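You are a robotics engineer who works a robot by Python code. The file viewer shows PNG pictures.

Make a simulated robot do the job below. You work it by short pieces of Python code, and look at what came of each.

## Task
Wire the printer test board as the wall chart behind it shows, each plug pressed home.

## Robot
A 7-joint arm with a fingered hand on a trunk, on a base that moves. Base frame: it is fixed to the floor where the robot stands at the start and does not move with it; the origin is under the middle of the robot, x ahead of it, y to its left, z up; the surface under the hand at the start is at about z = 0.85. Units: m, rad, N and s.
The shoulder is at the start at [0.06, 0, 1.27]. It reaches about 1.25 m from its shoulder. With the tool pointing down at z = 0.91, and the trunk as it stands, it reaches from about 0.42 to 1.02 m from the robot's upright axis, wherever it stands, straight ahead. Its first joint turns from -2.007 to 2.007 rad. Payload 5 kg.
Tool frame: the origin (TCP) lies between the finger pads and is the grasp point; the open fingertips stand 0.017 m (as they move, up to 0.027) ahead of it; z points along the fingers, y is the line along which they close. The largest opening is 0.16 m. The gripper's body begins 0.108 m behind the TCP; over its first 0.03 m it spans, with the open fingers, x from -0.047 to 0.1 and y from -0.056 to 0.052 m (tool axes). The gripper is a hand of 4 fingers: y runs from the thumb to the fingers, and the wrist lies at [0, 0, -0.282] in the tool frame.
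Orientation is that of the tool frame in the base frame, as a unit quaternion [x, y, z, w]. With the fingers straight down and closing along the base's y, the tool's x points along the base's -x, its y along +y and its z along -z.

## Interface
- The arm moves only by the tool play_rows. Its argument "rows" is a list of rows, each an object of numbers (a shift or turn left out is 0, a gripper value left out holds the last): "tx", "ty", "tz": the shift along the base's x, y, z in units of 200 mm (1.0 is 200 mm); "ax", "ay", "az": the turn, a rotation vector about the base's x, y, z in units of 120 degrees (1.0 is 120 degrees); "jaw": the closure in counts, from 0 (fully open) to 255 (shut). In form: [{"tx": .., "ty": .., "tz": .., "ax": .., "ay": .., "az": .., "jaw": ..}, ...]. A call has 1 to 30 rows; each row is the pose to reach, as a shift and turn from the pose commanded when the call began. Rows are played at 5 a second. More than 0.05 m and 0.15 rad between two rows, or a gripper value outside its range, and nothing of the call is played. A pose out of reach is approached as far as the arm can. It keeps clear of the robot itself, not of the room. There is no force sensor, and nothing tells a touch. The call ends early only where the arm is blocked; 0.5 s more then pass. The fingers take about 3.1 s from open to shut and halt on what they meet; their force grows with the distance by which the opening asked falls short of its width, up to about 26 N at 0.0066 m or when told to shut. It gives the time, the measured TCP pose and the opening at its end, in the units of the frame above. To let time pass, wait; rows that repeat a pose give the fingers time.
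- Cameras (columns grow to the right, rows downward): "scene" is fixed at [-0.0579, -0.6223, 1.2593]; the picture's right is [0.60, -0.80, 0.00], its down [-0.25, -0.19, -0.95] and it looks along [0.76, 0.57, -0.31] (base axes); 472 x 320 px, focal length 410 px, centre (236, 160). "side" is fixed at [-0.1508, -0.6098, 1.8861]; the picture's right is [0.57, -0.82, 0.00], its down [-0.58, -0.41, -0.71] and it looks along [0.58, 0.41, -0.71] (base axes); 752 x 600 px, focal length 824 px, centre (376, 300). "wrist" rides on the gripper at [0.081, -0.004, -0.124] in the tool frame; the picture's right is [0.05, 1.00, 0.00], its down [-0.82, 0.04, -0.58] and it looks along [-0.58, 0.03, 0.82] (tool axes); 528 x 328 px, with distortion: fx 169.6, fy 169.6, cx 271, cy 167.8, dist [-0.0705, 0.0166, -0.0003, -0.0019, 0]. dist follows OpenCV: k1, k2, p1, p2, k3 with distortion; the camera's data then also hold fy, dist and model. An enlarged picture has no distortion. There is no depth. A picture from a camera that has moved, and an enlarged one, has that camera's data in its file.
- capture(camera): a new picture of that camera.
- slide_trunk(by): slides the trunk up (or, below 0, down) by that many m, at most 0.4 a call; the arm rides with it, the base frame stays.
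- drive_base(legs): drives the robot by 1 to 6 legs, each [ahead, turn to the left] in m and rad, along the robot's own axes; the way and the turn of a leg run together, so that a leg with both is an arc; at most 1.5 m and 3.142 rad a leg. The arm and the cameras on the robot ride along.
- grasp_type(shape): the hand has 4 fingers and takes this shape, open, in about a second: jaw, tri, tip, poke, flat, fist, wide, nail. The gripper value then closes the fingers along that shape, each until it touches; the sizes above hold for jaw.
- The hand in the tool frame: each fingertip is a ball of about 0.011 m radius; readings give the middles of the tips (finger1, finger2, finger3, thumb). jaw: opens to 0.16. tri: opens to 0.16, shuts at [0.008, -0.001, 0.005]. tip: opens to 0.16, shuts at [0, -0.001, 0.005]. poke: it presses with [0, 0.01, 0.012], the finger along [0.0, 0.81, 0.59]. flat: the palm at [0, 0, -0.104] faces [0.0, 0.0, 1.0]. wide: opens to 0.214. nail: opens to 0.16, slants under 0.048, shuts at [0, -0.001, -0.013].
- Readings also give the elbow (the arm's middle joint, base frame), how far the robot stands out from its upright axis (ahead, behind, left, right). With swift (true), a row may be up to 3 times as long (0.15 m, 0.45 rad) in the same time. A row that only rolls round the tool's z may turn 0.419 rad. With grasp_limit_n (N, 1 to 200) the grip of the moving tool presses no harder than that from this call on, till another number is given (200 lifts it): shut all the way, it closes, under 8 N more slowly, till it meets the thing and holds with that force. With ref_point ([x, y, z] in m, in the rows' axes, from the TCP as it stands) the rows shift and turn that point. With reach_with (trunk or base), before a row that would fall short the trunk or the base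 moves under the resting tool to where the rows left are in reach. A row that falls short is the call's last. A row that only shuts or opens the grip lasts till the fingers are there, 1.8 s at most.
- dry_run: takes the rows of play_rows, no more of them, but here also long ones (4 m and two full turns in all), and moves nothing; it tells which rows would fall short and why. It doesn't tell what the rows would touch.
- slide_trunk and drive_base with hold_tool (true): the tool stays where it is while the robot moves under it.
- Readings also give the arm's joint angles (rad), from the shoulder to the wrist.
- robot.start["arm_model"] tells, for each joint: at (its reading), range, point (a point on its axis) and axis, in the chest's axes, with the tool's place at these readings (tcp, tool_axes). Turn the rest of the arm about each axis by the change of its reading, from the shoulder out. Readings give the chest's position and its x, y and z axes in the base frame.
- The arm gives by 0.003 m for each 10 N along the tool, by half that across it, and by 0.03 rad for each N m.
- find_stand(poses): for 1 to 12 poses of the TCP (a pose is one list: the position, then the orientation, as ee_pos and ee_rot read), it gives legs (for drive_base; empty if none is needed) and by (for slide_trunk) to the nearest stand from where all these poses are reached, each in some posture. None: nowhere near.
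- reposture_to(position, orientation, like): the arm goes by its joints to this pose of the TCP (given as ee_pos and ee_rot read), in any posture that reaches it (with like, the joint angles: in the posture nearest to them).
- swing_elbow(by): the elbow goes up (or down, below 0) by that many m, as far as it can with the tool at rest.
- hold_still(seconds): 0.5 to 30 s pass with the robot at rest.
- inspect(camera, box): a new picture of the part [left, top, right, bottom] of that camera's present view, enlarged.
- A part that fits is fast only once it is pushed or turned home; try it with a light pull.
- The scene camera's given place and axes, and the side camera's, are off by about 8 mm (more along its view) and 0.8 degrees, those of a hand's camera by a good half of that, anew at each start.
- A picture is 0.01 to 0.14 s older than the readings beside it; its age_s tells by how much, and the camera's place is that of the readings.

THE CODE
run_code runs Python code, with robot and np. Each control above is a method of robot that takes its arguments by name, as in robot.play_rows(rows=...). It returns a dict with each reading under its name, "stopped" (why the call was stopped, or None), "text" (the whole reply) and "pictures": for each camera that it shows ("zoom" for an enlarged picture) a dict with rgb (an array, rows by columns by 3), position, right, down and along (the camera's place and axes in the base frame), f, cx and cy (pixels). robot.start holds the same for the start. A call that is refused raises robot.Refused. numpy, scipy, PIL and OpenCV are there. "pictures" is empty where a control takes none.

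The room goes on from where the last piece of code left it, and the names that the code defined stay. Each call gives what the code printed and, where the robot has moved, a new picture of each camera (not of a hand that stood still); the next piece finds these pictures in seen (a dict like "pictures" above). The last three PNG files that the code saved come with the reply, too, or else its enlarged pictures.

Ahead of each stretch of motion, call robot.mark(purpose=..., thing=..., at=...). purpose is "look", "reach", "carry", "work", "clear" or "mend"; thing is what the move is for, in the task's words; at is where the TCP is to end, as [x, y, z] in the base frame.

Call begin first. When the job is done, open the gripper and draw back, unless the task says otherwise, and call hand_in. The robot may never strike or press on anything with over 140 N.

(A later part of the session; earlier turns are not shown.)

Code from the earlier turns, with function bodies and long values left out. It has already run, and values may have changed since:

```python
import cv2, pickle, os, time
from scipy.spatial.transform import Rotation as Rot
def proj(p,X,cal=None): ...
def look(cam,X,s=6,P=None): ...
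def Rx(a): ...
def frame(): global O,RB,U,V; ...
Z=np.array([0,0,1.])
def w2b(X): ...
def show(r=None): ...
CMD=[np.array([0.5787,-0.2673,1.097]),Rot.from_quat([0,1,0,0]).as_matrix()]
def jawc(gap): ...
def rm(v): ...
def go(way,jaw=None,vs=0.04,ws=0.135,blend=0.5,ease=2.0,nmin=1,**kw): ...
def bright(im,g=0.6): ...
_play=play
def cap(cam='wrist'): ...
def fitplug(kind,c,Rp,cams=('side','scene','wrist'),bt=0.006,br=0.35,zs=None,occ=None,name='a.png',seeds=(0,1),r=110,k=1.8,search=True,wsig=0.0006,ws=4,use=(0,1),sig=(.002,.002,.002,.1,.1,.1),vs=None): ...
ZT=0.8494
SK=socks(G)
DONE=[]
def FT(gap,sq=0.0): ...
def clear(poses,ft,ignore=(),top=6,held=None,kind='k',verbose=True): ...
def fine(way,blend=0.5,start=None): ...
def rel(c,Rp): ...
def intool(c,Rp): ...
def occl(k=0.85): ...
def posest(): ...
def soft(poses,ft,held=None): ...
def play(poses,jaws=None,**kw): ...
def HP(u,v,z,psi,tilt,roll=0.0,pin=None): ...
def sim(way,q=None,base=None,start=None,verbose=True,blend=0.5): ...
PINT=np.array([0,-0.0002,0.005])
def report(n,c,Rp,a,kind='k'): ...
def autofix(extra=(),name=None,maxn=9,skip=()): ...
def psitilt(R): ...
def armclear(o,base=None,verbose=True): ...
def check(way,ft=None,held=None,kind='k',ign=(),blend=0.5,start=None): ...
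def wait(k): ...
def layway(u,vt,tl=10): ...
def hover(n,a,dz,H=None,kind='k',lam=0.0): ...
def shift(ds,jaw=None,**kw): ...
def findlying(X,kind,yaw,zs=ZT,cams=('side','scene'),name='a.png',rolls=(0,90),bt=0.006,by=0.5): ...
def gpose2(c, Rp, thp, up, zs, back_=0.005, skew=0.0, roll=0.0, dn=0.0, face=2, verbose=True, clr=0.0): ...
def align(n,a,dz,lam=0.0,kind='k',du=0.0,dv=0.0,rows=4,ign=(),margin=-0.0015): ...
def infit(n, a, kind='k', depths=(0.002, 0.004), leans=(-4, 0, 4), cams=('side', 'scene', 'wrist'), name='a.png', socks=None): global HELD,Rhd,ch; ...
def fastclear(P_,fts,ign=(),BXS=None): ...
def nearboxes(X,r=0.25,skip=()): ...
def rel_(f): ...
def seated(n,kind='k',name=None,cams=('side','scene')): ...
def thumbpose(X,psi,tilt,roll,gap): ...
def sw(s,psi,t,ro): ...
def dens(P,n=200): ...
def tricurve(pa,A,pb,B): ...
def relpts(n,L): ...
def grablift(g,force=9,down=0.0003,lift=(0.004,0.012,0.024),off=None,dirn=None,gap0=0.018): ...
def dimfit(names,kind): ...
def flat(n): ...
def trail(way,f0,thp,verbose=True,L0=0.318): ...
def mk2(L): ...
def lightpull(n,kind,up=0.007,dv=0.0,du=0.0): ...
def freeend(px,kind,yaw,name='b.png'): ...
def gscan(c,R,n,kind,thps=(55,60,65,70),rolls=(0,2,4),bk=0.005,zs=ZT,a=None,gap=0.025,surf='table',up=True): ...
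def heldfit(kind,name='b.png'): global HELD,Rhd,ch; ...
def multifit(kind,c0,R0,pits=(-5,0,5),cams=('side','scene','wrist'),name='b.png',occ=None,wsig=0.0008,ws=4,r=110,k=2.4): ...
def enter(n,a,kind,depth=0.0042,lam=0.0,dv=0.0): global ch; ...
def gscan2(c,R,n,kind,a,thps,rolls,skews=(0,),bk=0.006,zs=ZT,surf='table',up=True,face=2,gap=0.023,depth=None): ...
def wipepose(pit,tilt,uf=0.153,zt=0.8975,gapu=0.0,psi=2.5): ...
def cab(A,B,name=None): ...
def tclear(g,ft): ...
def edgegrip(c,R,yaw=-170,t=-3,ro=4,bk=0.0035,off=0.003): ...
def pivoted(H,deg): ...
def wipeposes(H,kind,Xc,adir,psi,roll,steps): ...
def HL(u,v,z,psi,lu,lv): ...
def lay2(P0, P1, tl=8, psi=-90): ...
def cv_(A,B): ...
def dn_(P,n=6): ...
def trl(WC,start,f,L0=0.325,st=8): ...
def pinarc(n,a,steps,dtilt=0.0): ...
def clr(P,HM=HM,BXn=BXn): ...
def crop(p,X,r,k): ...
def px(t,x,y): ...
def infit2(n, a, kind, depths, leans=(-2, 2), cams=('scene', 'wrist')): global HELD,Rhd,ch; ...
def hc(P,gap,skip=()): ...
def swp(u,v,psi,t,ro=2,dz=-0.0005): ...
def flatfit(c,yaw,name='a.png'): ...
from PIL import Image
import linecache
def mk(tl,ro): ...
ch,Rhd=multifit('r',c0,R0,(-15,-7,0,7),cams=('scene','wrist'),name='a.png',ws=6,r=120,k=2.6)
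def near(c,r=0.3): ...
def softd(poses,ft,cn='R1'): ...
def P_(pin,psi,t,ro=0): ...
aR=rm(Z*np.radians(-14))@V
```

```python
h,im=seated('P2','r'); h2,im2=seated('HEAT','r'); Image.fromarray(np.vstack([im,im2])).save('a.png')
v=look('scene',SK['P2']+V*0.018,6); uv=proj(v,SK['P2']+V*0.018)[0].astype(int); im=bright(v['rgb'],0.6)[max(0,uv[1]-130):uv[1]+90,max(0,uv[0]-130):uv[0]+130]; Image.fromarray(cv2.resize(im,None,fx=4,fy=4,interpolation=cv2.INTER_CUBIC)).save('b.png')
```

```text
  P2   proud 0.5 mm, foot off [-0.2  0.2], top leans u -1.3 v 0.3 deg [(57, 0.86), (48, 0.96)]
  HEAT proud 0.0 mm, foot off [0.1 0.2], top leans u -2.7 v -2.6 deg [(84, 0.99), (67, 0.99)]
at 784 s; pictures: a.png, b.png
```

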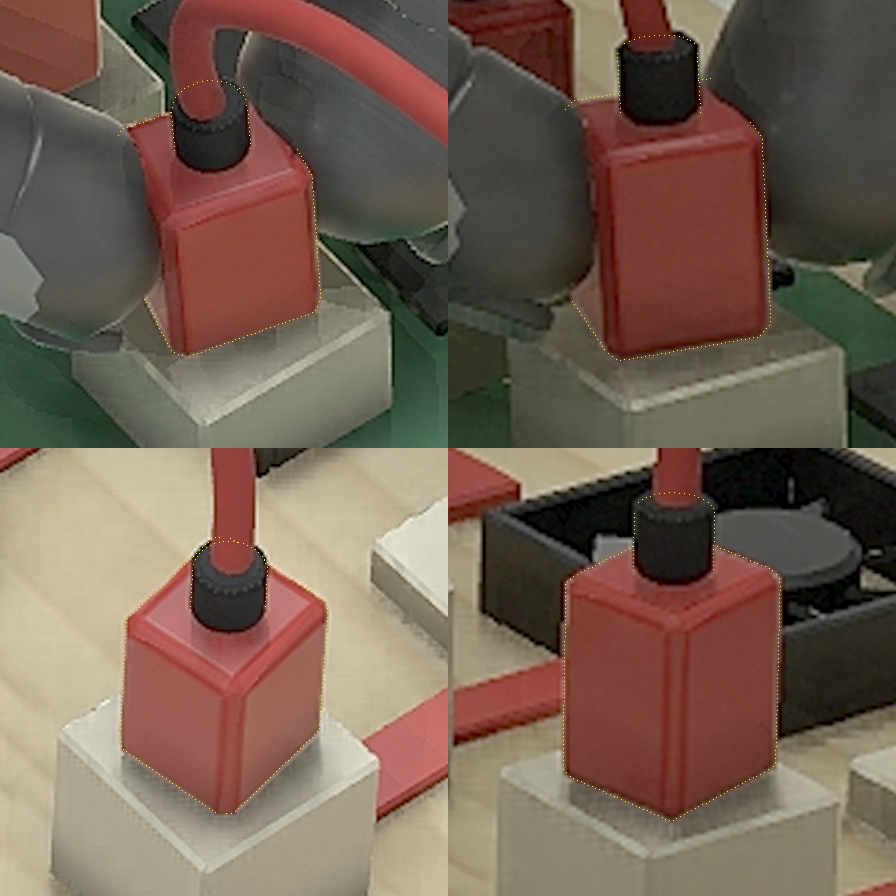

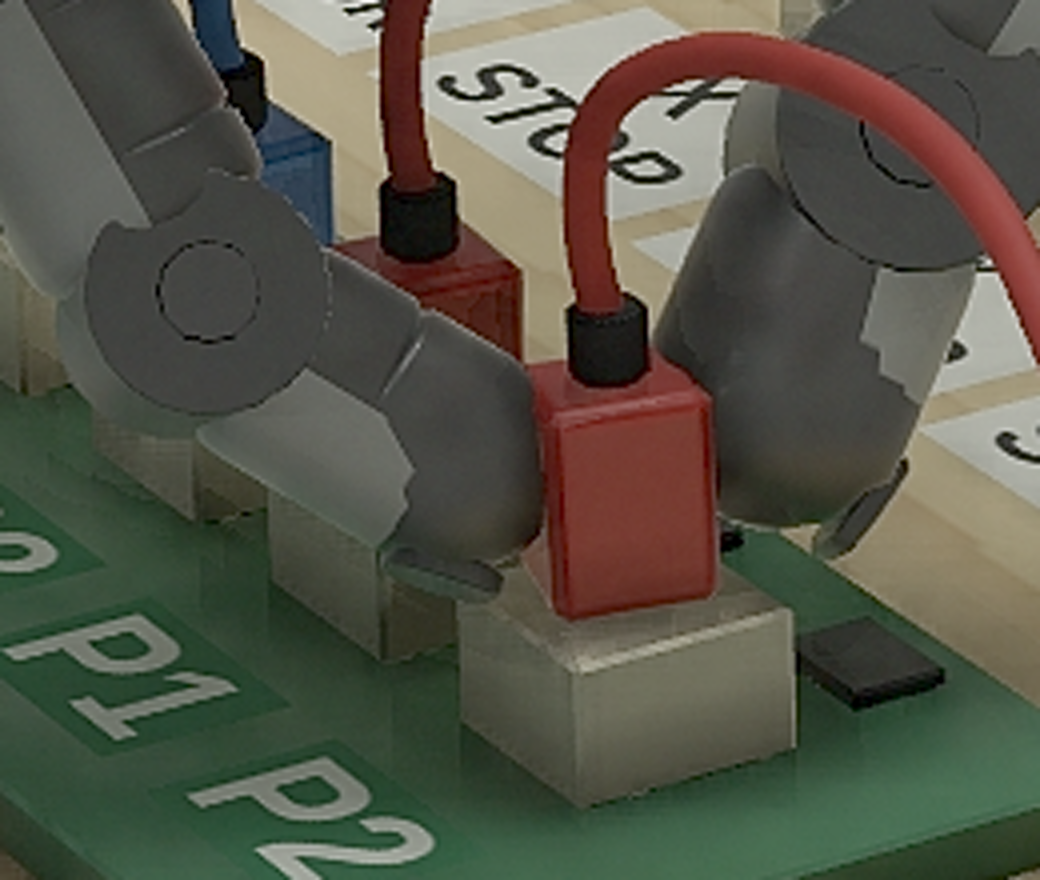

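```python
robot.mark(purpose='work',thing='light pull on the P2 plug',at=(CMD[0]+Z*0.012).tolist())
p1_,R1_=CMD[0].copy(),CMD[1].copy()
r=_play([(p1_+Z*h-U*du,R1_) for h,du in ((0.003,0.0002),(0.0062,0.0005))])
play([(p1_+Z*h-U*0.0006,R1_) for h in (0.008,0.0098,0.0113,0.012)],255,grasp_limit_n=2); show()
h,im=seated('P2','r'); Image.fromarray(im).save('b.png'); infit('P2',aR,'r',depths=(0.0105,0.0113),leans=(-1,1)); print((posest()@RB*1e3).round(1))
```

```text
t 785.5 stop None pos [0.515, -0.0772, 0.9073] rot [-0.451, 0.858, -0.118, -0.215] gap 0.0114
 tips [[0.0296, 0.1054, -0.0013], [-0.0002, 0.0159, 0.007], [-0.0301, 0.1046, -0.0007], [0.0005, -0.0174, 0.0042]]
 q [0.302, 1.054, 0.443, 1.906, 2.053, -0.937, 1.567] elbow [0.4333, -0.1168, 1.5621]
  P2   proud 0.4 mm, foot off [-0.1  0. ], top leans u 0.3 v -1.0 deg [(59, 0.95), (51, 0.9)]
  wrist fix [-0.08 -0.04 -0.05] [ 0.   -0.01  0.  ] {'FAN': 0.0}
  tip - slot (u,v,z) mm [ -0.2   -0.13 -10.6 ] side tilt -0.0 twist 1.5 lean -0.1 hand tilt 28.1
   [(66, 0.59), (55, 0.67), (138, 0.68)] [169, 169, 169, 167]
  finger, thumb in plug frame [-3.8 15.5  4.2] [ -6.9 -17.8   4. ]
[-0.4 -0.7 -0.1]
at 785 s; pictures: scene, wrist, side, b.png, a.png
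```

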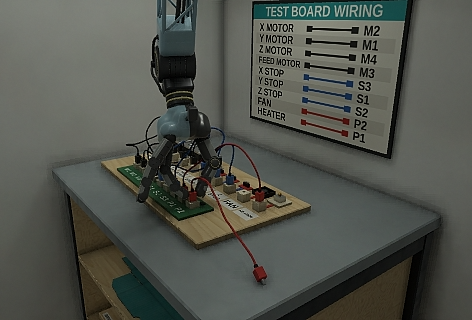

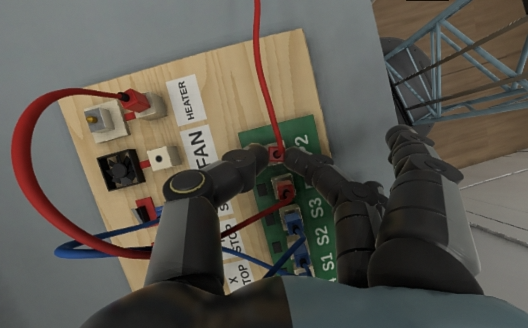

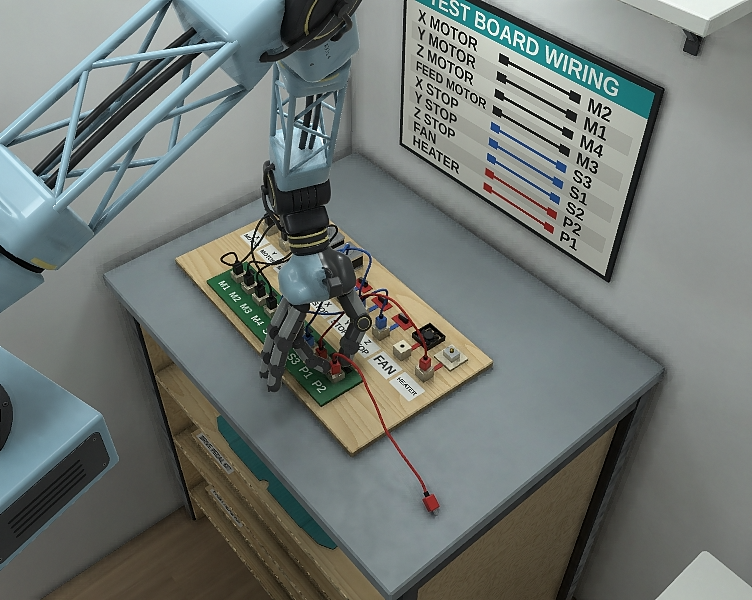

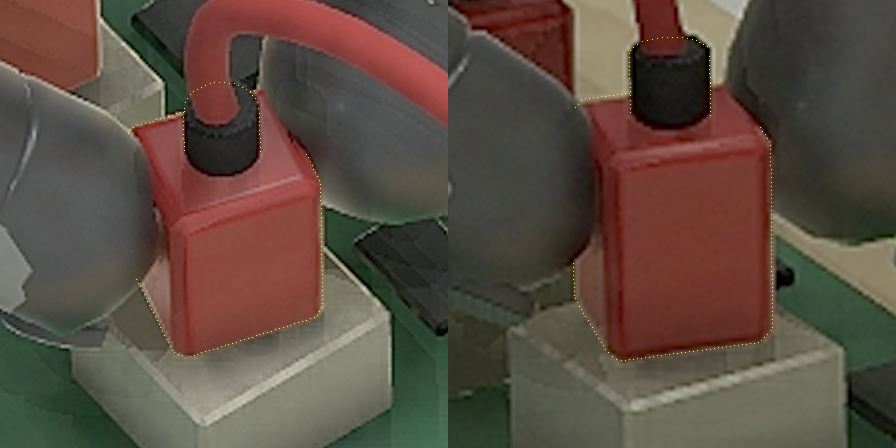

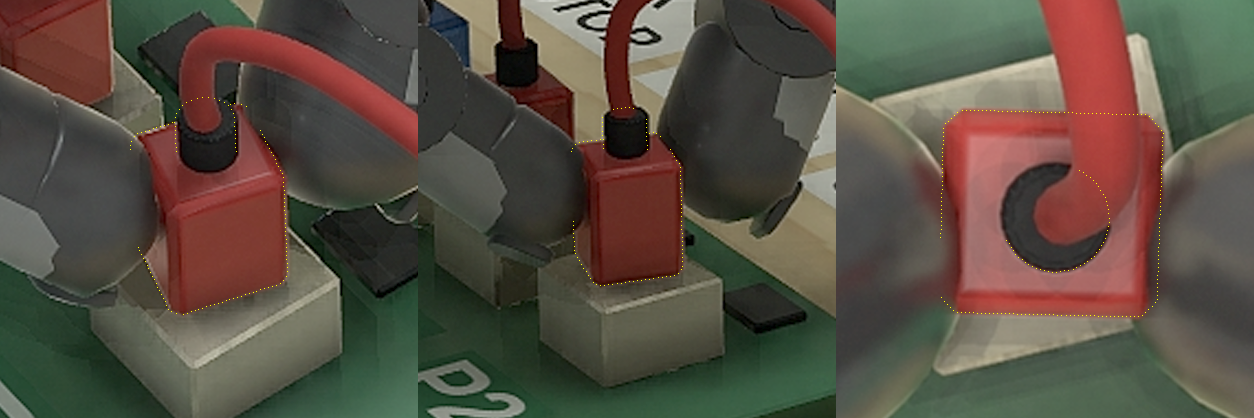

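```python
robot.mark(purpose='work',thing='press red plug home in P2',at=(CMD[0]-Z*0.008).tolist())
shift([(0.1,0.1,-0.3),(0.2,0.2,-1.5),(0.3,0.3,-3.8),(0.4,0.3,-6.2),(0.5,0.3,-7.8),(0.5,0.3,-8.3)],255,grasp_limit_n=22); show()
h,im=seated('P2','r'); Image.fromarray(im).save('b.png'); infit('P2',aR,'r',depths=(0.0105,0.0113),leans=(-1,1),name=None); print((posest()@RB*1e3).round(1))
```

```text
t 787.0 stop None pos [0.5165, -0.075, 0.9059] rot [-0.452, 0.857, -0.119, -0.216] gap 0.0101
 tips [[0.0296, 0.0943, 0.0038], [-0.0005, 0.0145, 0.0062], [-0.0306, 0.0952, 0.0044], [0.0008, -0.0152, 0.0037]]
 q [0.3, 1.061, 0.443, 1.897, 2.054, -0.941, 1.566] elbow [0.4336, -0.1188, 1.5601]
  P2   proud 0.2 mm, foot off [-0.1  0.2], top leans u 0.1 v 0.5 deg [(55, 0.93), (47, 0.98)]
  wrist fix [-0.47 -0.03 -0.32] [ 0.   -0.06 -0.  ] {'FAN': 0.0}
  tip - slot (u,v,z) mm [ -0.08   0.34 -11.36] side tilt 0.2 twist 0.8 lean -1.3 hand tilt 28.1
   [(59, 0.86), (45, 0.8), (111, 0.5)] [142, 142, 121, 120]
  finger, thumb in plug frame [-3.2 13.5  4.4] [ -6.4 -16.1   3.3]
[0.3 0.4 6.6]
at 787 s; pictures: scene, wrist, side, b.png
```

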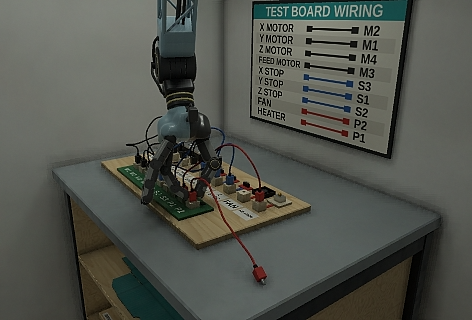

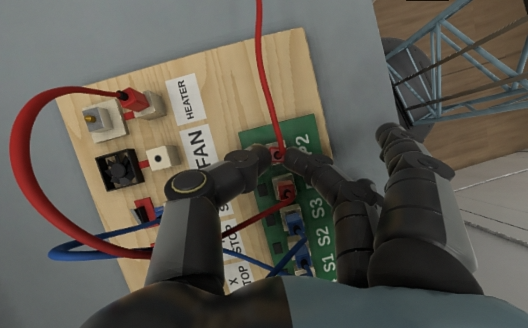

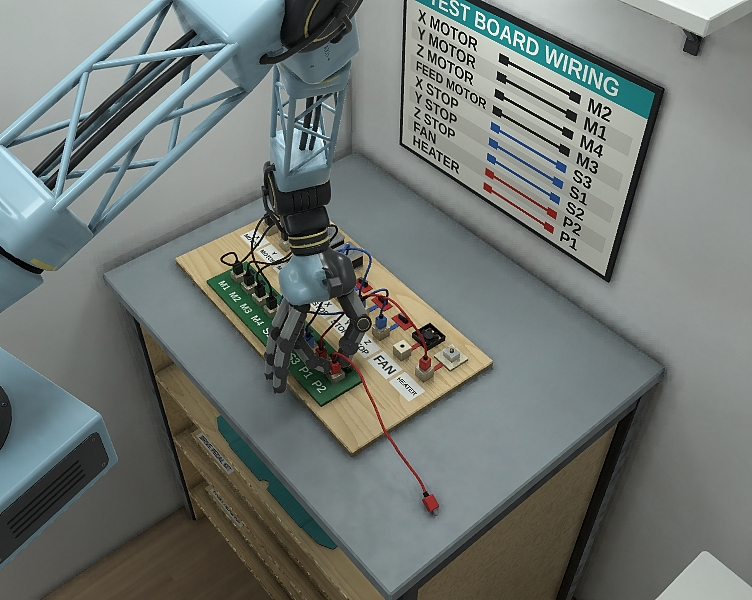

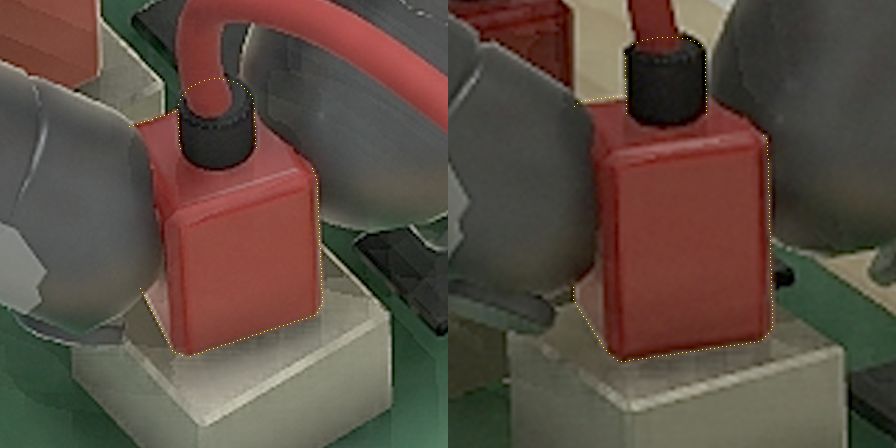

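```python
cR,RR=freeend((431,503),'r',-100); print(w2b(cR).round(4)); print((RR.T@RB).round(2))
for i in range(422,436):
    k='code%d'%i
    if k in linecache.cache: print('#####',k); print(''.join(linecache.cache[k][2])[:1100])
```

```text
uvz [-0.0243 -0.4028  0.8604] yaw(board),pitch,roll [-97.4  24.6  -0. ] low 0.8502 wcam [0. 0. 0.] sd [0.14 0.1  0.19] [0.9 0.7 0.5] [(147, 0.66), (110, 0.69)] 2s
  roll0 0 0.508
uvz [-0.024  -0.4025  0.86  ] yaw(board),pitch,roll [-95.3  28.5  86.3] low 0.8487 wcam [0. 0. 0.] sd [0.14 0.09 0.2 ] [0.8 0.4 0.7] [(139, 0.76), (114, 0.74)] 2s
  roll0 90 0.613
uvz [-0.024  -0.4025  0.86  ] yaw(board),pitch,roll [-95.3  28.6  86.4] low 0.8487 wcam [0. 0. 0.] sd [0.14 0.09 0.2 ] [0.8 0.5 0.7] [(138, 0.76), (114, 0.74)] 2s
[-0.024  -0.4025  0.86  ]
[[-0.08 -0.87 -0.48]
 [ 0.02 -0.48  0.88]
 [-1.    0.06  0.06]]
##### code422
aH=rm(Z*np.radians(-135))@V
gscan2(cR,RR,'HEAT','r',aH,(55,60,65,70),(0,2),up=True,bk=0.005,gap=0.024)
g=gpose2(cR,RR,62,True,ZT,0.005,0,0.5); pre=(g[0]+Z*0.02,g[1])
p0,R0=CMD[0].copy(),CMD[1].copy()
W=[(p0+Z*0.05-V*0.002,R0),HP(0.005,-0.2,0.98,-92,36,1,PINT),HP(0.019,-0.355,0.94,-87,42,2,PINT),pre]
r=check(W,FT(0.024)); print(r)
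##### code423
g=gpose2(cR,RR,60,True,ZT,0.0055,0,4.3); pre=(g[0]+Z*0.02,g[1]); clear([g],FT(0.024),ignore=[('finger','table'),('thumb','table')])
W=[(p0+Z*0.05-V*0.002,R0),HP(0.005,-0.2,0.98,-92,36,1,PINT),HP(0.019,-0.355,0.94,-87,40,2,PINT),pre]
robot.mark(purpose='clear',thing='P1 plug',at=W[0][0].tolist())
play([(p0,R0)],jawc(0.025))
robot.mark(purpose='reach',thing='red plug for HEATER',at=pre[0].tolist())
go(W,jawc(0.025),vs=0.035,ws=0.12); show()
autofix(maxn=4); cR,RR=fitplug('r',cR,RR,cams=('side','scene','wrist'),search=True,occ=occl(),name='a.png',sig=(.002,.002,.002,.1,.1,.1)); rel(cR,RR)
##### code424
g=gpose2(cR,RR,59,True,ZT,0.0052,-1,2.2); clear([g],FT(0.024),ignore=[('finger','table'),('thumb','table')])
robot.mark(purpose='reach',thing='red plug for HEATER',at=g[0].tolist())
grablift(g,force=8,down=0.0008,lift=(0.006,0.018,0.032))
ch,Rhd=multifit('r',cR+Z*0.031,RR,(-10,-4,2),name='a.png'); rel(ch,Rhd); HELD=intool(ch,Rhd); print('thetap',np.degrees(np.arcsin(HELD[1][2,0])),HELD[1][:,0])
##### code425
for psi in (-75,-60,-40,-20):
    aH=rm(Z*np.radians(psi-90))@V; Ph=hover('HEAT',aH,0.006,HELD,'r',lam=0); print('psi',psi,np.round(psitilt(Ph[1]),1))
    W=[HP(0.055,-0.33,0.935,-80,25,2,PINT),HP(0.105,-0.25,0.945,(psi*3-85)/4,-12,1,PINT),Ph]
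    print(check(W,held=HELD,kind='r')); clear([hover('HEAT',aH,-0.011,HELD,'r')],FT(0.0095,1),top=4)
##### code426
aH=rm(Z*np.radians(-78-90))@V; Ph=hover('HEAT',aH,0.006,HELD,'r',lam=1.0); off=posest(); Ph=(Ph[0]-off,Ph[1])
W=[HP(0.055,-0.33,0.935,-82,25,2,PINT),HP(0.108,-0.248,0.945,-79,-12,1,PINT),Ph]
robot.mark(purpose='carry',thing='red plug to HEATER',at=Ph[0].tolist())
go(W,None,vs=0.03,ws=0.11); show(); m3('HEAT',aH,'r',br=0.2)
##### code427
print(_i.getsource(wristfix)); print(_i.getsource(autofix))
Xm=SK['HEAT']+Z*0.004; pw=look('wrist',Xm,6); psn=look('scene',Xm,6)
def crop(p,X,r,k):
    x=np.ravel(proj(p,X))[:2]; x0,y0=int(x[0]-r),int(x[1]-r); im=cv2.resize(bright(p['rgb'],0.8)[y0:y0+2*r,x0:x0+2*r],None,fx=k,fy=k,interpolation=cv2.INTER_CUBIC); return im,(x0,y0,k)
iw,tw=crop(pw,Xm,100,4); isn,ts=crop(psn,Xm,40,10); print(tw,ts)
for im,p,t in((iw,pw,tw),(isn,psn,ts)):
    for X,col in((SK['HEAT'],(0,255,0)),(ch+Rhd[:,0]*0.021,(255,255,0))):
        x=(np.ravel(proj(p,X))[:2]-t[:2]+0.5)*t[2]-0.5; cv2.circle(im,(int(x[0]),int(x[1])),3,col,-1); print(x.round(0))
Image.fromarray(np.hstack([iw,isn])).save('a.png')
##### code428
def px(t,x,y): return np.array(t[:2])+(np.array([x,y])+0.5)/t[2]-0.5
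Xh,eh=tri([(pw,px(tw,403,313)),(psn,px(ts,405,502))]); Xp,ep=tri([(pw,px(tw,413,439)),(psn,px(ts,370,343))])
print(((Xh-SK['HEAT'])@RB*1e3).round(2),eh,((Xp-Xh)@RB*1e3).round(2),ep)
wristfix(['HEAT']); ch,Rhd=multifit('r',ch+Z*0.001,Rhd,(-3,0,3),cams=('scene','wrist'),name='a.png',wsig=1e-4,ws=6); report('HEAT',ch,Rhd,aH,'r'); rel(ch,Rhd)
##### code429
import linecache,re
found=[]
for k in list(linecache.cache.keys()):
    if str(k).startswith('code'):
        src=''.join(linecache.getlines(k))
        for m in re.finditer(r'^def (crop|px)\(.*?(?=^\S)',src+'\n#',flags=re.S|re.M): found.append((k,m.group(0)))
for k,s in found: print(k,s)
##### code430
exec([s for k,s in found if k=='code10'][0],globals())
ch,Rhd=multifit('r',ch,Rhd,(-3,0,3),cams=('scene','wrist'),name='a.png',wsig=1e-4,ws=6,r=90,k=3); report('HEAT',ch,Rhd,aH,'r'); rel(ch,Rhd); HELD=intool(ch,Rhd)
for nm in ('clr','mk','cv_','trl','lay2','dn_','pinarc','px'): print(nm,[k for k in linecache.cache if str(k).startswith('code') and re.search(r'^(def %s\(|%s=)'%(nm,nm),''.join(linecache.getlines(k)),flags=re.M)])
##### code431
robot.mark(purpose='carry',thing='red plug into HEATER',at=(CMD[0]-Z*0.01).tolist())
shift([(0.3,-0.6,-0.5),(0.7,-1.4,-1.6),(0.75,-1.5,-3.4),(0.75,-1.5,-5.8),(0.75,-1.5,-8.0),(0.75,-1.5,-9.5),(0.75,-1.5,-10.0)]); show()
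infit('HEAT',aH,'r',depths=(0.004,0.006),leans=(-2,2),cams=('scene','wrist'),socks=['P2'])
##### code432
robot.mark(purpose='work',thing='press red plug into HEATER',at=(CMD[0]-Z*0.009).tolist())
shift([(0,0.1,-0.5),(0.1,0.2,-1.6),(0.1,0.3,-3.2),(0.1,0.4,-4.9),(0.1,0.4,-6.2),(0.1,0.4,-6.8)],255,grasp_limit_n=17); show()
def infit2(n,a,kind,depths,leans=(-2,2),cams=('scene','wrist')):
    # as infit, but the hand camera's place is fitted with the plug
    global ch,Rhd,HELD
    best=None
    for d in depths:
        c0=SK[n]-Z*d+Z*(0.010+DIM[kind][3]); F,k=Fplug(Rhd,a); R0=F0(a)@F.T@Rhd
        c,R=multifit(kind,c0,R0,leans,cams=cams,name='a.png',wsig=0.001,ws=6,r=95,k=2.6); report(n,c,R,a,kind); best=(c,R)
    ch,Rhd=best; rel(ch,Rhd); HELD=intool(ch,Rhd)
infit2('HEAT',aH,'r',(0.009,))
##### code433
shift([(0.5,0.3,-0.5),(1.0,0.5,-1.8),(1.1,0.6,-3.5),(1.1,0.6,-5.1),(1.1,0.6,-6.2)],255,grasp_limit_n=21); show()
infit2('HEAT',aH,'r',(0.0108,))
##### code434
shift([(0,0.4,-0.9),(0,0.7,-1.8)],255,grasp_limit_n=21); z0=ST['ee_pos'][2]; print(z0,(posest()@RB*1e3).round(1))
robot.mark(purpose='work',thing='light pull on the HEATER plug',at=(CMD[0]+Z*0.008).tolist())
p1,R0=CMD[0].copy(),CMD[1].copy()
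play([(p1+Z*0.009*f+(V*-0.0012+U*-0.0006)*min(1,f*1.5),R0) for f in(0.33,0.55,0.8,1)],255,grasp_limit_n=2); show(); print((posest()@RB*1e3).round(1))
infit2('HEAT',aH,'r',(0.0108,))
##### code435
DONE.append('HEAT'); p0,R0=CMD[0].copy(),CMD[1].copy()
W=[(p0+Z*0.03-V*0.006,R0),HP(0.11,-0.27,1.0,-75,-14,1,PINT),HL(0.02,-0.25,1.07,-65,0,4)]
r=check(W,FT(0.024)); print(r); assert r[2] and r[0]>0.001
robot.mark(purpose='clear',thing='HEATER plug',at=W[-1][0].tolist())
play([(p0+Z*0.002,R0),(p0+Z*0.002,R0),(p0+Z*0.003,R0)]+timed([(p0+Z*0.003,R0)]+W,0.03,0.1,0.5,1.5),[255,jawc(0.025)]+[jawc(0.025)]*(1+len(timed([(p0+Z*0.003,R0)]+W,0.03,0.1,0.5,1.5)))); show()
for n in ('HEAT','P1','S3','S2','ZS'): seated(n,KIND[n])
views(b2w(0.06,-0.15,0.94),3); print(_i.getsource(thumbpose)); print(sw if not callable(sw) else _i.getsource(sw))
at 787 s; pictures: b.png
```

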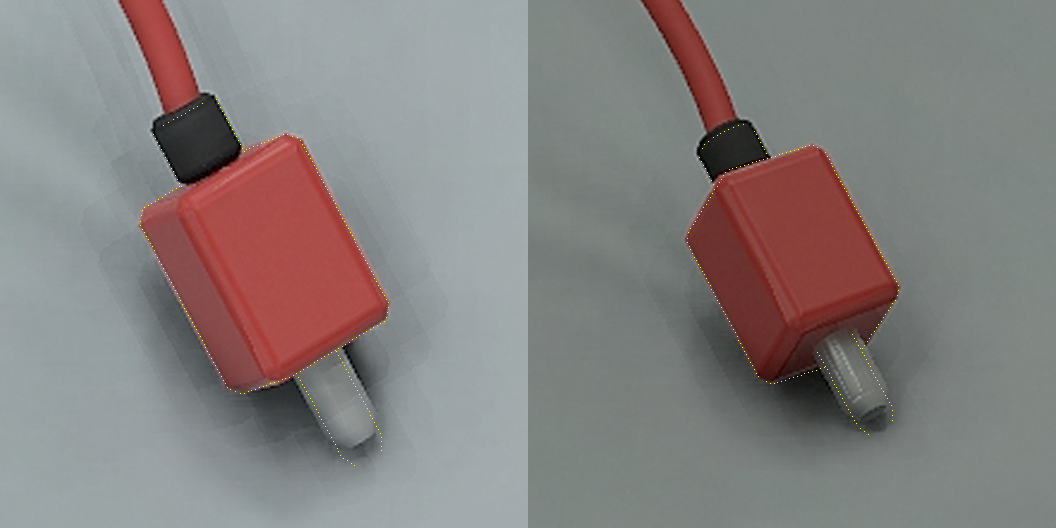

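```python
DONE.append('P2')
RR0=RR@Rx(np.radians(-90)); print(Rot.from_matrix(RB.T@RR0).as_euler('ZYX',degrees=True).round(1))
for thp in (62,68,72):
  for ro in (0,3,6):
    g=gpose2(cR,RR0,thp,True,ZT,0.0055,0,ro); 
g=gpose2(cR,RR0,69,True,ZT,0.0055,0,4); clear([g],FT(0.024),ignore=[('finger','table'),('thumb','table'),('','lying')]); o=sim([HP(0,-0.2,0.98,-98,34,1,PINT),g]); q_g=o[-1,:7]
H=(g[1].T@(cR-g[0]),g[1].T@RR0)
for psi in (20,35,45,55,65,75,90):
    aF=rm(Z*np.radians(psi-90))@V; Ph=hover('FAN',aF,0.006,H,'r',lam=2); Pe=hover('FAN',aF,-0.0113,H,'r'); print('psi',psi,np.round(psitilt(Ph[1]),1))
    clear([Pe],FT(0.0105,1),top=5,ignore=[('','lying')]); soft([(Pe[0]+Z*h,Pe[1]) for h in (0,0.02,0.05,0.08)],FT(0.0105,1))
```

```text
[-95.3  28.6  -3.6]
  pinch 16.4 over surface, 3.6 off axis psi,tilt,roll [-93.5  33.3   3.2]
  pinch 17.9 over surface, 5.4 off axis psi,tilt,roll [-93.5  33.1   6.2]
  pinch 19.5 over surface, 7.1 off axis psi,tilt,roll [-93.5  32.9   9.2]
  pinch 16.2 over surface, 3.4 off axis psi,tilt,roll [-93.5  39.3   3.2]
  pinch 17.8 over surface, 5.2 off axis psi,tilt,roll [-93.5  39.1   6.2]
  pinch 19.3 over surface, 7.0 off axis psi,tilt,roll [-93.5  38.7   9.2]
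  pinch 16.0 over surface, 3.2 off axis psi,tilt,roll [-93.5  43.3   3.2]
  pinch 17.6 over surface, 5.0 off axis psi,tilt,roll [-93.5  43.    6.2]
  pinch 19.1 over surface, 6.8 off axis psi,tilt,roll [-93.5  42.7   9.2]
  pinch 18.3 over surface, 5.8 off axis psi,tilt,roll [-93.5  40.    7.2]
  clearance mm: idle/table 17.6@0, idleDIP/table 27.9@0 of 1
  sim end [ 0.48  1.11  0.2   1.99  1.71 -0.9   1.34] err 0.0000 margin j4 0.54 maxstep 0.03 elbow Vt -0.10..-0.01
psi 20 [ 23.4 -19.    2. ]
  clearance mm: thumbmid/stubZS -2.3@0, idle/heater -1.9@0, thumbDIP/stubZS 0.7@0, fingernail/sockFAN 0.9@0, thumbDIP/plugZS 2.2@0 of 1
  cables: ['B2 thumbmid -12@0']
psi 35 [ 38.4 -19.    2. ]
  clearance mm: thumbmid/stubZS 1.7@0, thumbDIP/stubZS 2.1@0, fingernail/sockFAN 2.8@0, thumbDIP/plugZS 3.6@0, thumb/sockFAN 4.5@0 of 1
  cables: ['B2 thumbmid -13@2']
psi 45 [ 48.4 -19.    2. ]
  clearance mm: thumb/sockFAN 4.1@0, fingernail/sockFAN 4.1@0, finger/sockFAN 5.2@0, thumbnail/sockFAN 8.2@0, thumbmid/stubZS 8.2@0 of 1
  cables: ['B2 thumbmid -10@2']
psi 55 [ 58.4 -19.    2. ]
  clearance mm: thumb/sockFAN 3.6@0, fingernail/sockFAN 4.1@0, finger/sockFAN 5.5@0, thumbnail/sockFAN 6.7@0, thumbDIP/stubZS 14.1@0 of 1
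  cables: ['B1 palm 9@0', 'B2 thumbprox -11@1']
psi 65 [ 68.4 -19.    2. ]
  clearance mm: thumb/sockFAN 3.6@0, fingernail/sockFAN 4.4@0, finger/sockFAN 5.6@0, thumbnail/sockFAN 6.5@0, idle/heater 18.6@0 of 1
  cables: ['B2 thumbprox -9@1']
psi 75 [ 78.4 -19.    2. ]
  clearance mm: thumb/sockFAN 3.9@0, fingernail/sockFAN 5.0@0, finger/sockFAN 5.6@0, thumbnail/sockFAN 7.6@0, idle/fan 18.3@0 of 1
  cables: ['B1 camera -1@0', 'B2 thumbprox -12@0', 'B3 camera 3@0', 'R1 thumbPIP 6@2']
psi 90 [ 93.4 -19.    2. ]
  clearance mm: fingernail/sockFAN 3.8@0, thumb/sockFAN 4.6@0, finger/sockFAN 5.2@0, thumbnail/sockFAN 10.0@0, idle/board 18.6@0 of 1
  cables: ['B1 camera -19@0', 'B2 thumbprox -1@0', 'B3 camera -20@0', 'R1 thumbprox -5@2']
at 787 s; pictures: none, as the robot has not moved
```

```python
g=gpose2(cR,RR0,71,True,ZT,0.0055,0,-1.5); pre=(g[0]+Z*0.02,g[1]); H=(g[1].T@(cR-g[0]),g[1].T@RR0)
p0,R0=CMD[0].copy(),CMD[1].copy(); pU=p0+Z*0.0095
W=[(pU+Z*0.035-V*0.012-U*0.002,R0),HP(-0.012,-0.215,0.975,-101,31,1,PINT),HP(-0.023,-0.385,0.935,-94,40,2,PINT),pre]
print(check([(pU,R0)]+W,FT(0.025),ign=[('','lying')])); o=sim([(pU,R0)]+W+[g],verbose=False); q_g=o[-1,:7]
print(softd(fine(W[:2],0.5,start=(pU,R0))[::3],FT(0.025)))
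for psi in (52,60,68):
    aF=rm(Z*np.radians(psi-90))@V; Ph=hover('FAN',aF,0.006,H,'r',lam=4); Pe=hover('FAN',aF,-0.0113,pivoted(H,4),'r')
    print(psi,np.round(psitilt(Ph[1]),1),[softd([(Pe[0]+Z*h,Pe[1]) for h in (0,0.02,0.04,0.06,0.08)],FT(0.0105,1),cn) for cn in ('B2','R1')])
WC=[(g[0]+Z*0.03,g[1]),HL(0.0,-0.365,0.97,-75,3,36),HL(0.05,-0.29,1.05,-20,5,24),HL(0.10,-0.205,1.06,35,7,15),HL(0.118,-0.17,1.03,58,8,12),hover('FAN',rm(Z*np.radians(58-90))@V,0.006,H,'r',lam=4)]
F=fine(WC,0.5,start=g); clear(F,FT(0.011,0.8),held=H,kind='r',ignore=[('','lying'),('','table')]); soft(F,FT(0.011,0.8)); o2=sim([g]+WC,q_g); armclear(o2); print(o2[::6,:7].round(2))
print([int(np.degrees(np.arcsin(-(R@H[1][:,0])[2]))) for p,R in WC])
```

```text
pinch 15.4 over surface, 2.5 off axis psi,tilt,roll [-93.5  42.3   1.7]
  clearance mm: finger/plugP2 1.8@1, finger/sockP2 5.5@0, finger/stubP2 6.7@3, thumb/plugP2 7.1@1, fingernail/sockP2 7.8@0, thumb/sockP2 10.0@0 of 57
  cables: ['B2 thumbprox 3@0', 'B3 palm 9@0', 'R1 thumbprox -12@12']
  sim end [ 0.44  1.08  0.19  2.05  1.62 -0.9   1.51] err 0.0000 margin j4 0.46 maxstep 0.04 elbow Vt -0.08..-0.01
  arm clearance mm: elbow/shelf 148@16, wristj/sockP2 157@16, wristj/pcb 167@16 of 17
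  dry 9 rows: every row is in reach
(0.0018, 0.1479, True)
['thumbprox 17', 'thumbprox 11', 'thumbprox 2', 'thumbprox -9', 'thumbprox -9', 'thumbPIP 5', 'thumbPIP 18']
52 [ 50.7 -15.   -0.8] [['thumbprox -9', 'thumbprox -13', 'thumbmid -11', 'thumbmid -6', 'thumbDIP -1'], ['palm 29', 'fingerDIP 35', 'thumbPIP 33', 'finger 31', 'thumbDIP 27']]
60 [ 58.7 -15.   -0.8] [['thumbprox -12', 'thumbprox -9', 'thumbmid -4', 'thumbmid -2', 'thumbDIP 4'], ['palm 24', 'thumbPIP 28', 'thumbPIP 24', 'thumbPIP 24', 'thumbDIP 21']]
68 [ 66.7 -15.   -0.8] [['thumbprox -12', 'thumbprox -3', 'thumbmid 3', 'thumbmid 4', 'thumbmid 9'], ['palm 20', 'thumbPIP 20', 'thumbPIP 15', 'thumbPIP 16', 'thumbDIP 15']]
  clearance mm: HELD/sockFAN 5.9@114, fingernail/sockFAN 17.0@114, thumbnail/sockFAN 19.8@114, finger/sockFAN 21.2@114, thumb/sockFAN 21.8@114, thumbmid/stubZS 26.3@114 of 115
  cables: ['B2 thumbprox -10@114']
  sim end [ 0.7   1.22  0.81  1.68  1.97 -1.09 -1.59] err 0.0000 margin j4 0.46 maxstep 0.10 elbow Vt -0.19..-0.08
  arm clearance mm: fore/shelf 75@36, wristj/sockP2 157@0, wristj/pcb 167@0 of 45
[[ 0.44  1.08  0.19  2.05  1.62 -0.9   1.51]
 [ 0.52  0.88  0.31  2.1   1.77 -0.88  0.95]
 [ 0.6   0.82  0.43  2.08  1.88 -0.89  0.41]
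 [ 0.68  0.8   0.57  2.02  1.99 -0.94 -0.11]
 [ 0.73  0.84  0.69  1.95  2.06 -1.01 -0.58]
 [ 0.77  0.9   0.8   1.88  2.09 -1.08 -1.01]
 [ 0.77  0.99  0.88  1.79  2.09 -1.14 -1.43]
 [ 0.72  1.16  0.84  1.71  2.   -1.11 -1.61]]
[28, 35, 56, 79, 85, 85]
at 787 s; pictures: scene, wrist, side
```

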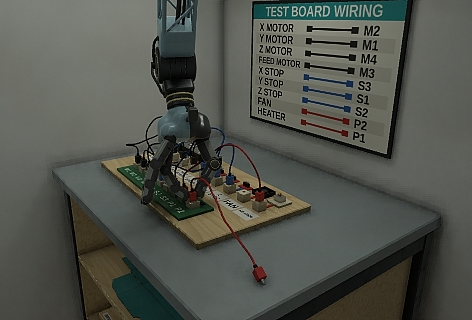

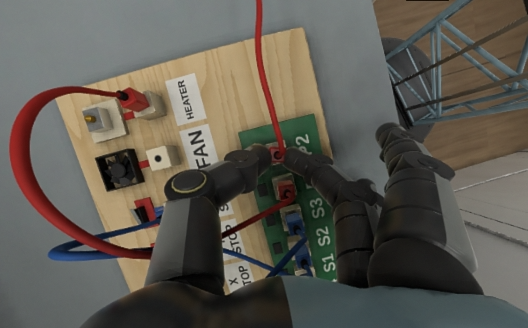

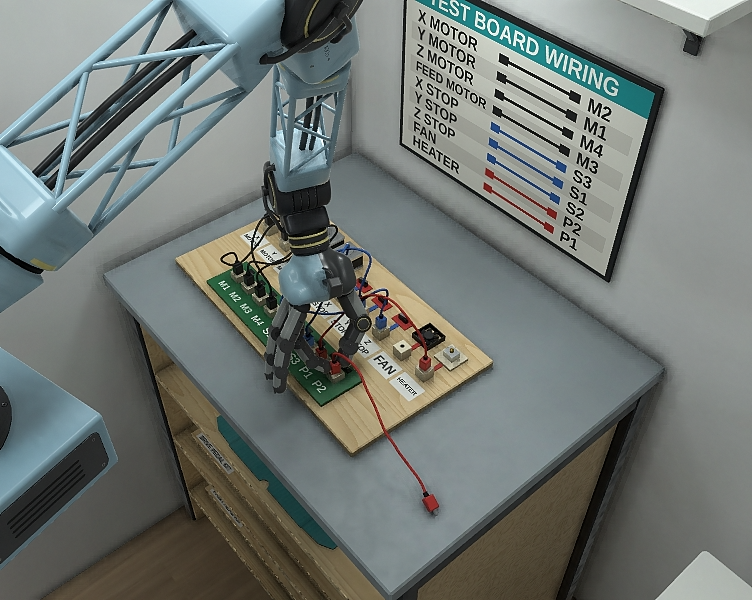

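```python
robot.mark(purpose='work',thing='light pull on the P2 plug',at=pU.tolist())
_play([(p0+Z*0.003,R0),(p0+Z*0.0058,R0)]); play([(p0+Z*0.0078,R0),(pU,R0)],255,grasp_limit_n=2)
h,im=seated('P2','r'); assert h<0.0006
robot.mark(purpose='clear',thing='P2 plug',at=W[0][0].tolist())
play([(pU,R0)],jawc(0.025))
robot.mark(purpose='reach',thing='red plug for FAN',at=pre[0].tolist())
go(W,jawc(0.025),vs=0.033,ws=0.12); show()
for n in ('P2','P1','HEAT'): seated(n,'r')
autofix(maxn=4); cR,RR=fitplug('r',cR,RR,cams=('side','scene','wrist'),search=True,occ=occl(),name='a.png',sig=(.002,.002,.002,.1,.1,.1),use=(0,2)); rel(cR,RR)
```

```text
P2   proud 0.2 mm, foot off [-0.1 -0. ], top leans u 0.0 v -1.7 deg [(59, 0.93), (53, 0.94)]
t 792.6 stop None pos [0.4129, -0.3154, 0.8915] rot [-0.535, 0.763, -0.198, -0.304] gap 0.0252
 tips [[0.0298, 0.1246, -0.0146], [0.0002, 0.0228, 0.0065], [-0.0297, 0.1243, -0.0152], [0.0005, -0.0256, 0.0039]]
 q [0.435, 1.072, 0.175, 2.058, 1.614, -0.897, 1.518] elbow [0.4109, -0.1859, 1.5477]
  P2   proud 0.2 mm, foot off [ 0.1 -0.1], top leans u -0.0 v -0.8 deg [(50, 0.98), (38, 0.97)]
  P1   proud -0.2 mm, foot off [ 0.1 -0. ], top leans u -0.1 v 0.2 deg [(73, 0.95), (56, 0.95)]
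  HEAT proud 0.3 mm, foot off [-0.1  0. ], top leans u -2.6 v -2.8 deg [(46, 0.98), (23, 0.13)]
  no socket for wrist fix
scores [np.float64(0.536), np.float64(0.544)]
uvz [-0.0237 -0.4028  0.8603] yaw(board),pitch,roll [-97.   30.4  81.1] low 0.8485 wcam [ 0.5 -0.1  0.2] sd [0.15 0.11 0.2 ] [0.8 0.4 0.8] [(99, 0.8), (88, 0.86), (83, 0.7)] 23s
  finger, thumb in plug frame [-12.6  16.7  26.7] [-17.3  22.6 -21.2]
at 793 s; pictures: scene, wrist, side, a.png
```

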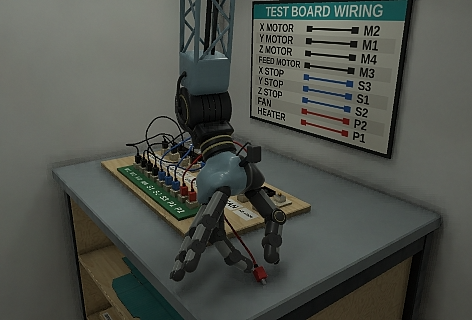

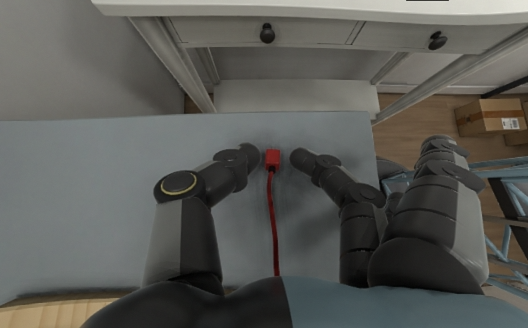

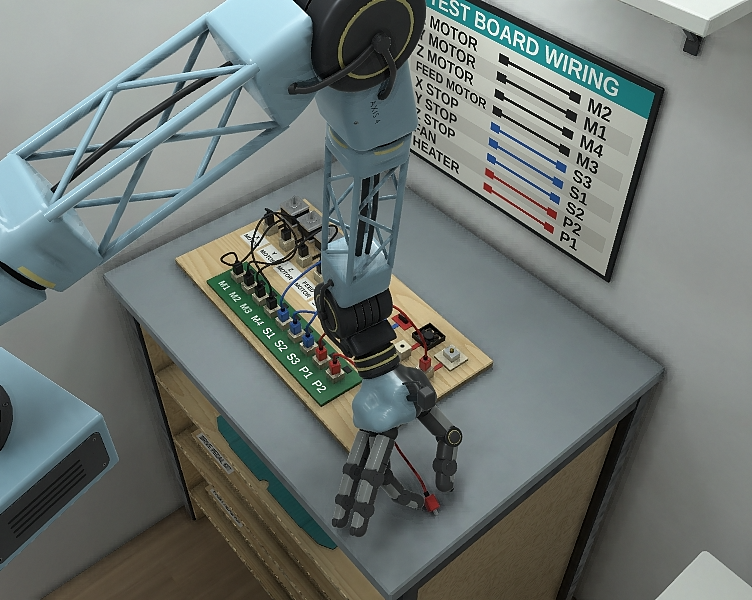

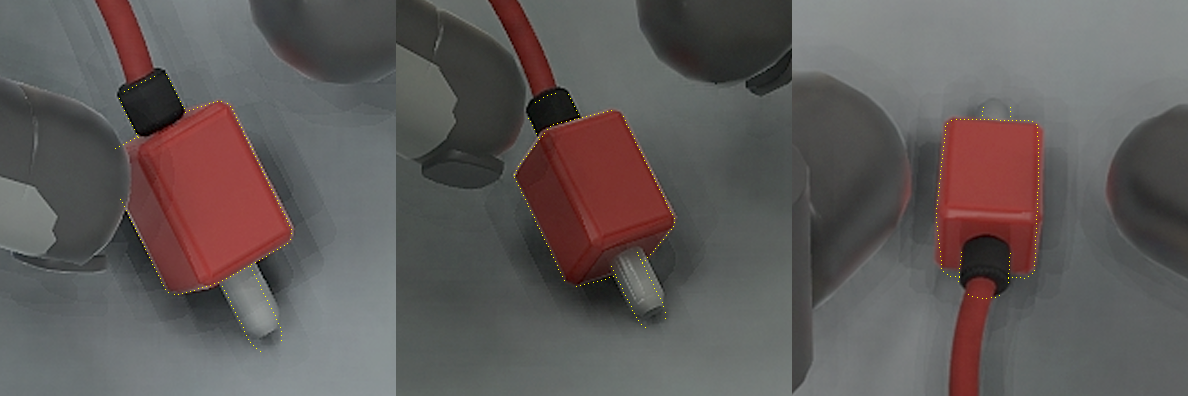

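```python
c_,R_=fitplug('r',cR,RR@Rx(np.radians(-85)),cams=('side','scene','wrist'),search=False,occ=occl(),name='a.png',sig=(.002,.002,.002,.1,.1,.1),use=(0,2),ws=6,k=2.4); rel(c_,R_)
g=gpose2(c_,R_,71,True,ZT,0.0052,1,-2.5); print((posest()@RB*1e3).round(1))
```

```text
uvz [-0.0236 -0.4027  0.8603] yaw(board),pitch,roll [-95.9  31.5  -3. ] low 0.8482 wcam [0.4 0.2 0.4] sd [0.15 0.1  0.2 ] [0.5 0.7 0.3] [(99, 0.91), (89, 0.83), (150, 0.91)] 3s
  finger, thumb in plug frame [-13.4 -24.9  18.9] [-17.2  23.4  20.3]
  pinch 15.0 over surface, 1.6 off axis psi,tilt,roll [-93.4  39.5   0. ]
[-0.1 -1.3  1.1]
at 793 s; pictures: a.png
```

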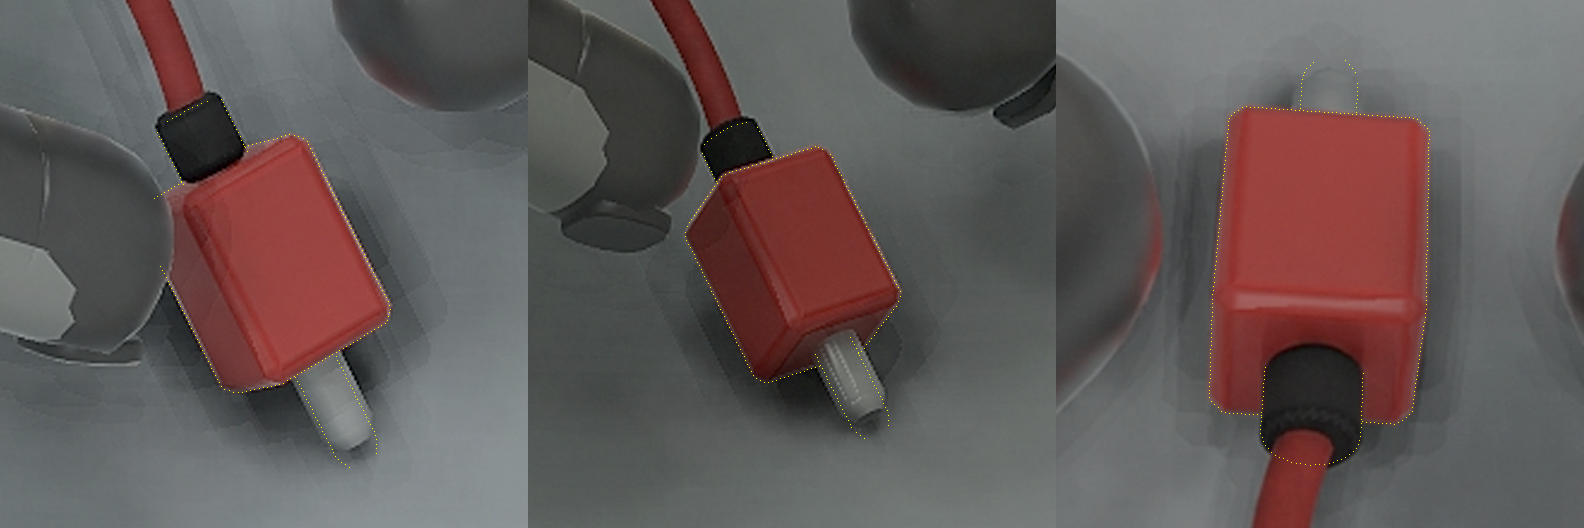

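```python
cR,RR=c_,R_
for sk in (-4,-2,0,2):
  for ro in (-3,-1.5,0):
    g=gpose2(cR,RR,71,True,ZT,0.0052,sk,ro,verbose=False); print(sk,ro,np.round(psitilt(g[1]),1),[(RR.T@(g[0]+g[1]@t-cR)*1e3).round(1) for t in np.array([[0,0.0175,0.0062],[0,-0.0185,0.0036]])])
```

```text
-4 -3 [-98.4  39.5  -0.5] [array([ -4.6, -17.6,   0. ]), array([-5.9, 18.2,  3.8])]
-4 -1.5 [-98.4  39.5   1. ] [array([ -4.9, -17.7,   0.4]), array([-5.7, 18.3,  3.4])]
-4 0 [-98.4  39.4   2.5] [array([ -5.1, -17.7,   1.6]), array([-5.4, 18.3,  3.7])]
-2 -3 [-96.4  39.5  -0.5] [array([ -4.1, -17.6,   0.3]), array([-6.5, 18.2,  3.5])]
-2 -1.5 [-96.4  39.5   1. ] [array([ -4.4, -17.7,   0.8]), array([-6.2, 18.3,  3.1])]
-2 0 [-96.4  39.4   2.5] [array([ -4.6, -17.7,   1.9]), array([-6. , 18.3,  3.4])]
0 -3 [-94.4  39.5  -0.5] [array([ -3.6, -17.6,   0.7]), array([-7. , 18.2,  3.1])]
0 -1.5 [-94.4  39.5   1. ] [array([ -3.8, -17.7,   1.1]), array([-6.8, 18.3,  2.7])]
0 0 [-94.4  39.4   2.5] [array([ -4.1, -17.7,   2.2]), array([-6.5, 18.3,  3.1])]
2 -3 [-92.4  39.5  -0.5] [array([ -3.1, -17.6,   1. ]), array([-7.6, 18.2,  2.8])]
2 -1.5 [-92.4  39.5   1. ] [array([ -3.3, -17.6,   1.4]), array([-7.3, 18.2,  2.4])]
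2 0 [-92.4  39.4   2.5] [array([ -3.5, -17.7,   2.5]), array([-7.1, 18.3,  2.7])]
at 793 s; pictures: none, as the robot has not moved
```

```python
g=gpose2(cR,RR,71,True,ZT,0.0050,-2.2,-0.8); clear([g],FT(0.024),ignore=[('finger','table'),('thumb','table'),('','lying')])
robot.mark(purpose='reach',thing='red plug for FAN',at=g[0].tolist())
grablift(g,force=8,down=0.0004,lift=(0.006,0.018,0.032),dirn=Z+0.15*V)
ch,Rhd=multifit('r',cR+(Z+0.15*V)*0.0315,RR,(-10,-4,2),name='a.png'); rel(ch,Rhd); HELD=intool(ch,Rhd); print('thetap',np.degrees(np.arcsin(HELD[1][2,0])),HELD[1][:,0])
```

```text
pinch 15.5 over surface, 2.3 off axis psi,tilt,roll [-96.6  39.5   1.7]
  clearance mm: idle/table 3.6@0, idleDIP/table 16.0@0 of 1
  off [-0.1 -1.3  1.1]
  at grasp rel. plan [0.2 0.8 0.8] in tool [-0.1 -0.1 -1.2]
t 795.4 stop None pos [0.4147, -0.3101, 0.8993] rot [-0.518, 0.786, -0.174, -0.291] gap 0.0167
 tips [[0.0301, 0.0971, 0.0048], [0.0005, 0.0158, 0.0058], [-0.03, 0.0947, 0.0033], [0.0004, -0.0197, 0.0034]]
 q [0.48, 1.042, 0.213, 2.054, 1.681, -0.88, 1.473] elbow [0.3965, -0.2001, 1.5672]
  uvz [-0.0239 -0.3979  0.8911] ypr [-95.7  32.   -3.2] [(123, 0.5), (98, 0.62), (107, 0.53)] [178, 176, 176] wcam [ 0.5  2.1 -0.8]
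  finger, thumb in plug frame [ -2.8 -16.5  -0.1] [-4.2 19.   1.9]
thetap 71.50460486218098 [ 0.3161 -0.0266  0.9483]
at 795 s; pictures: scene, wrist, side, a.png
```

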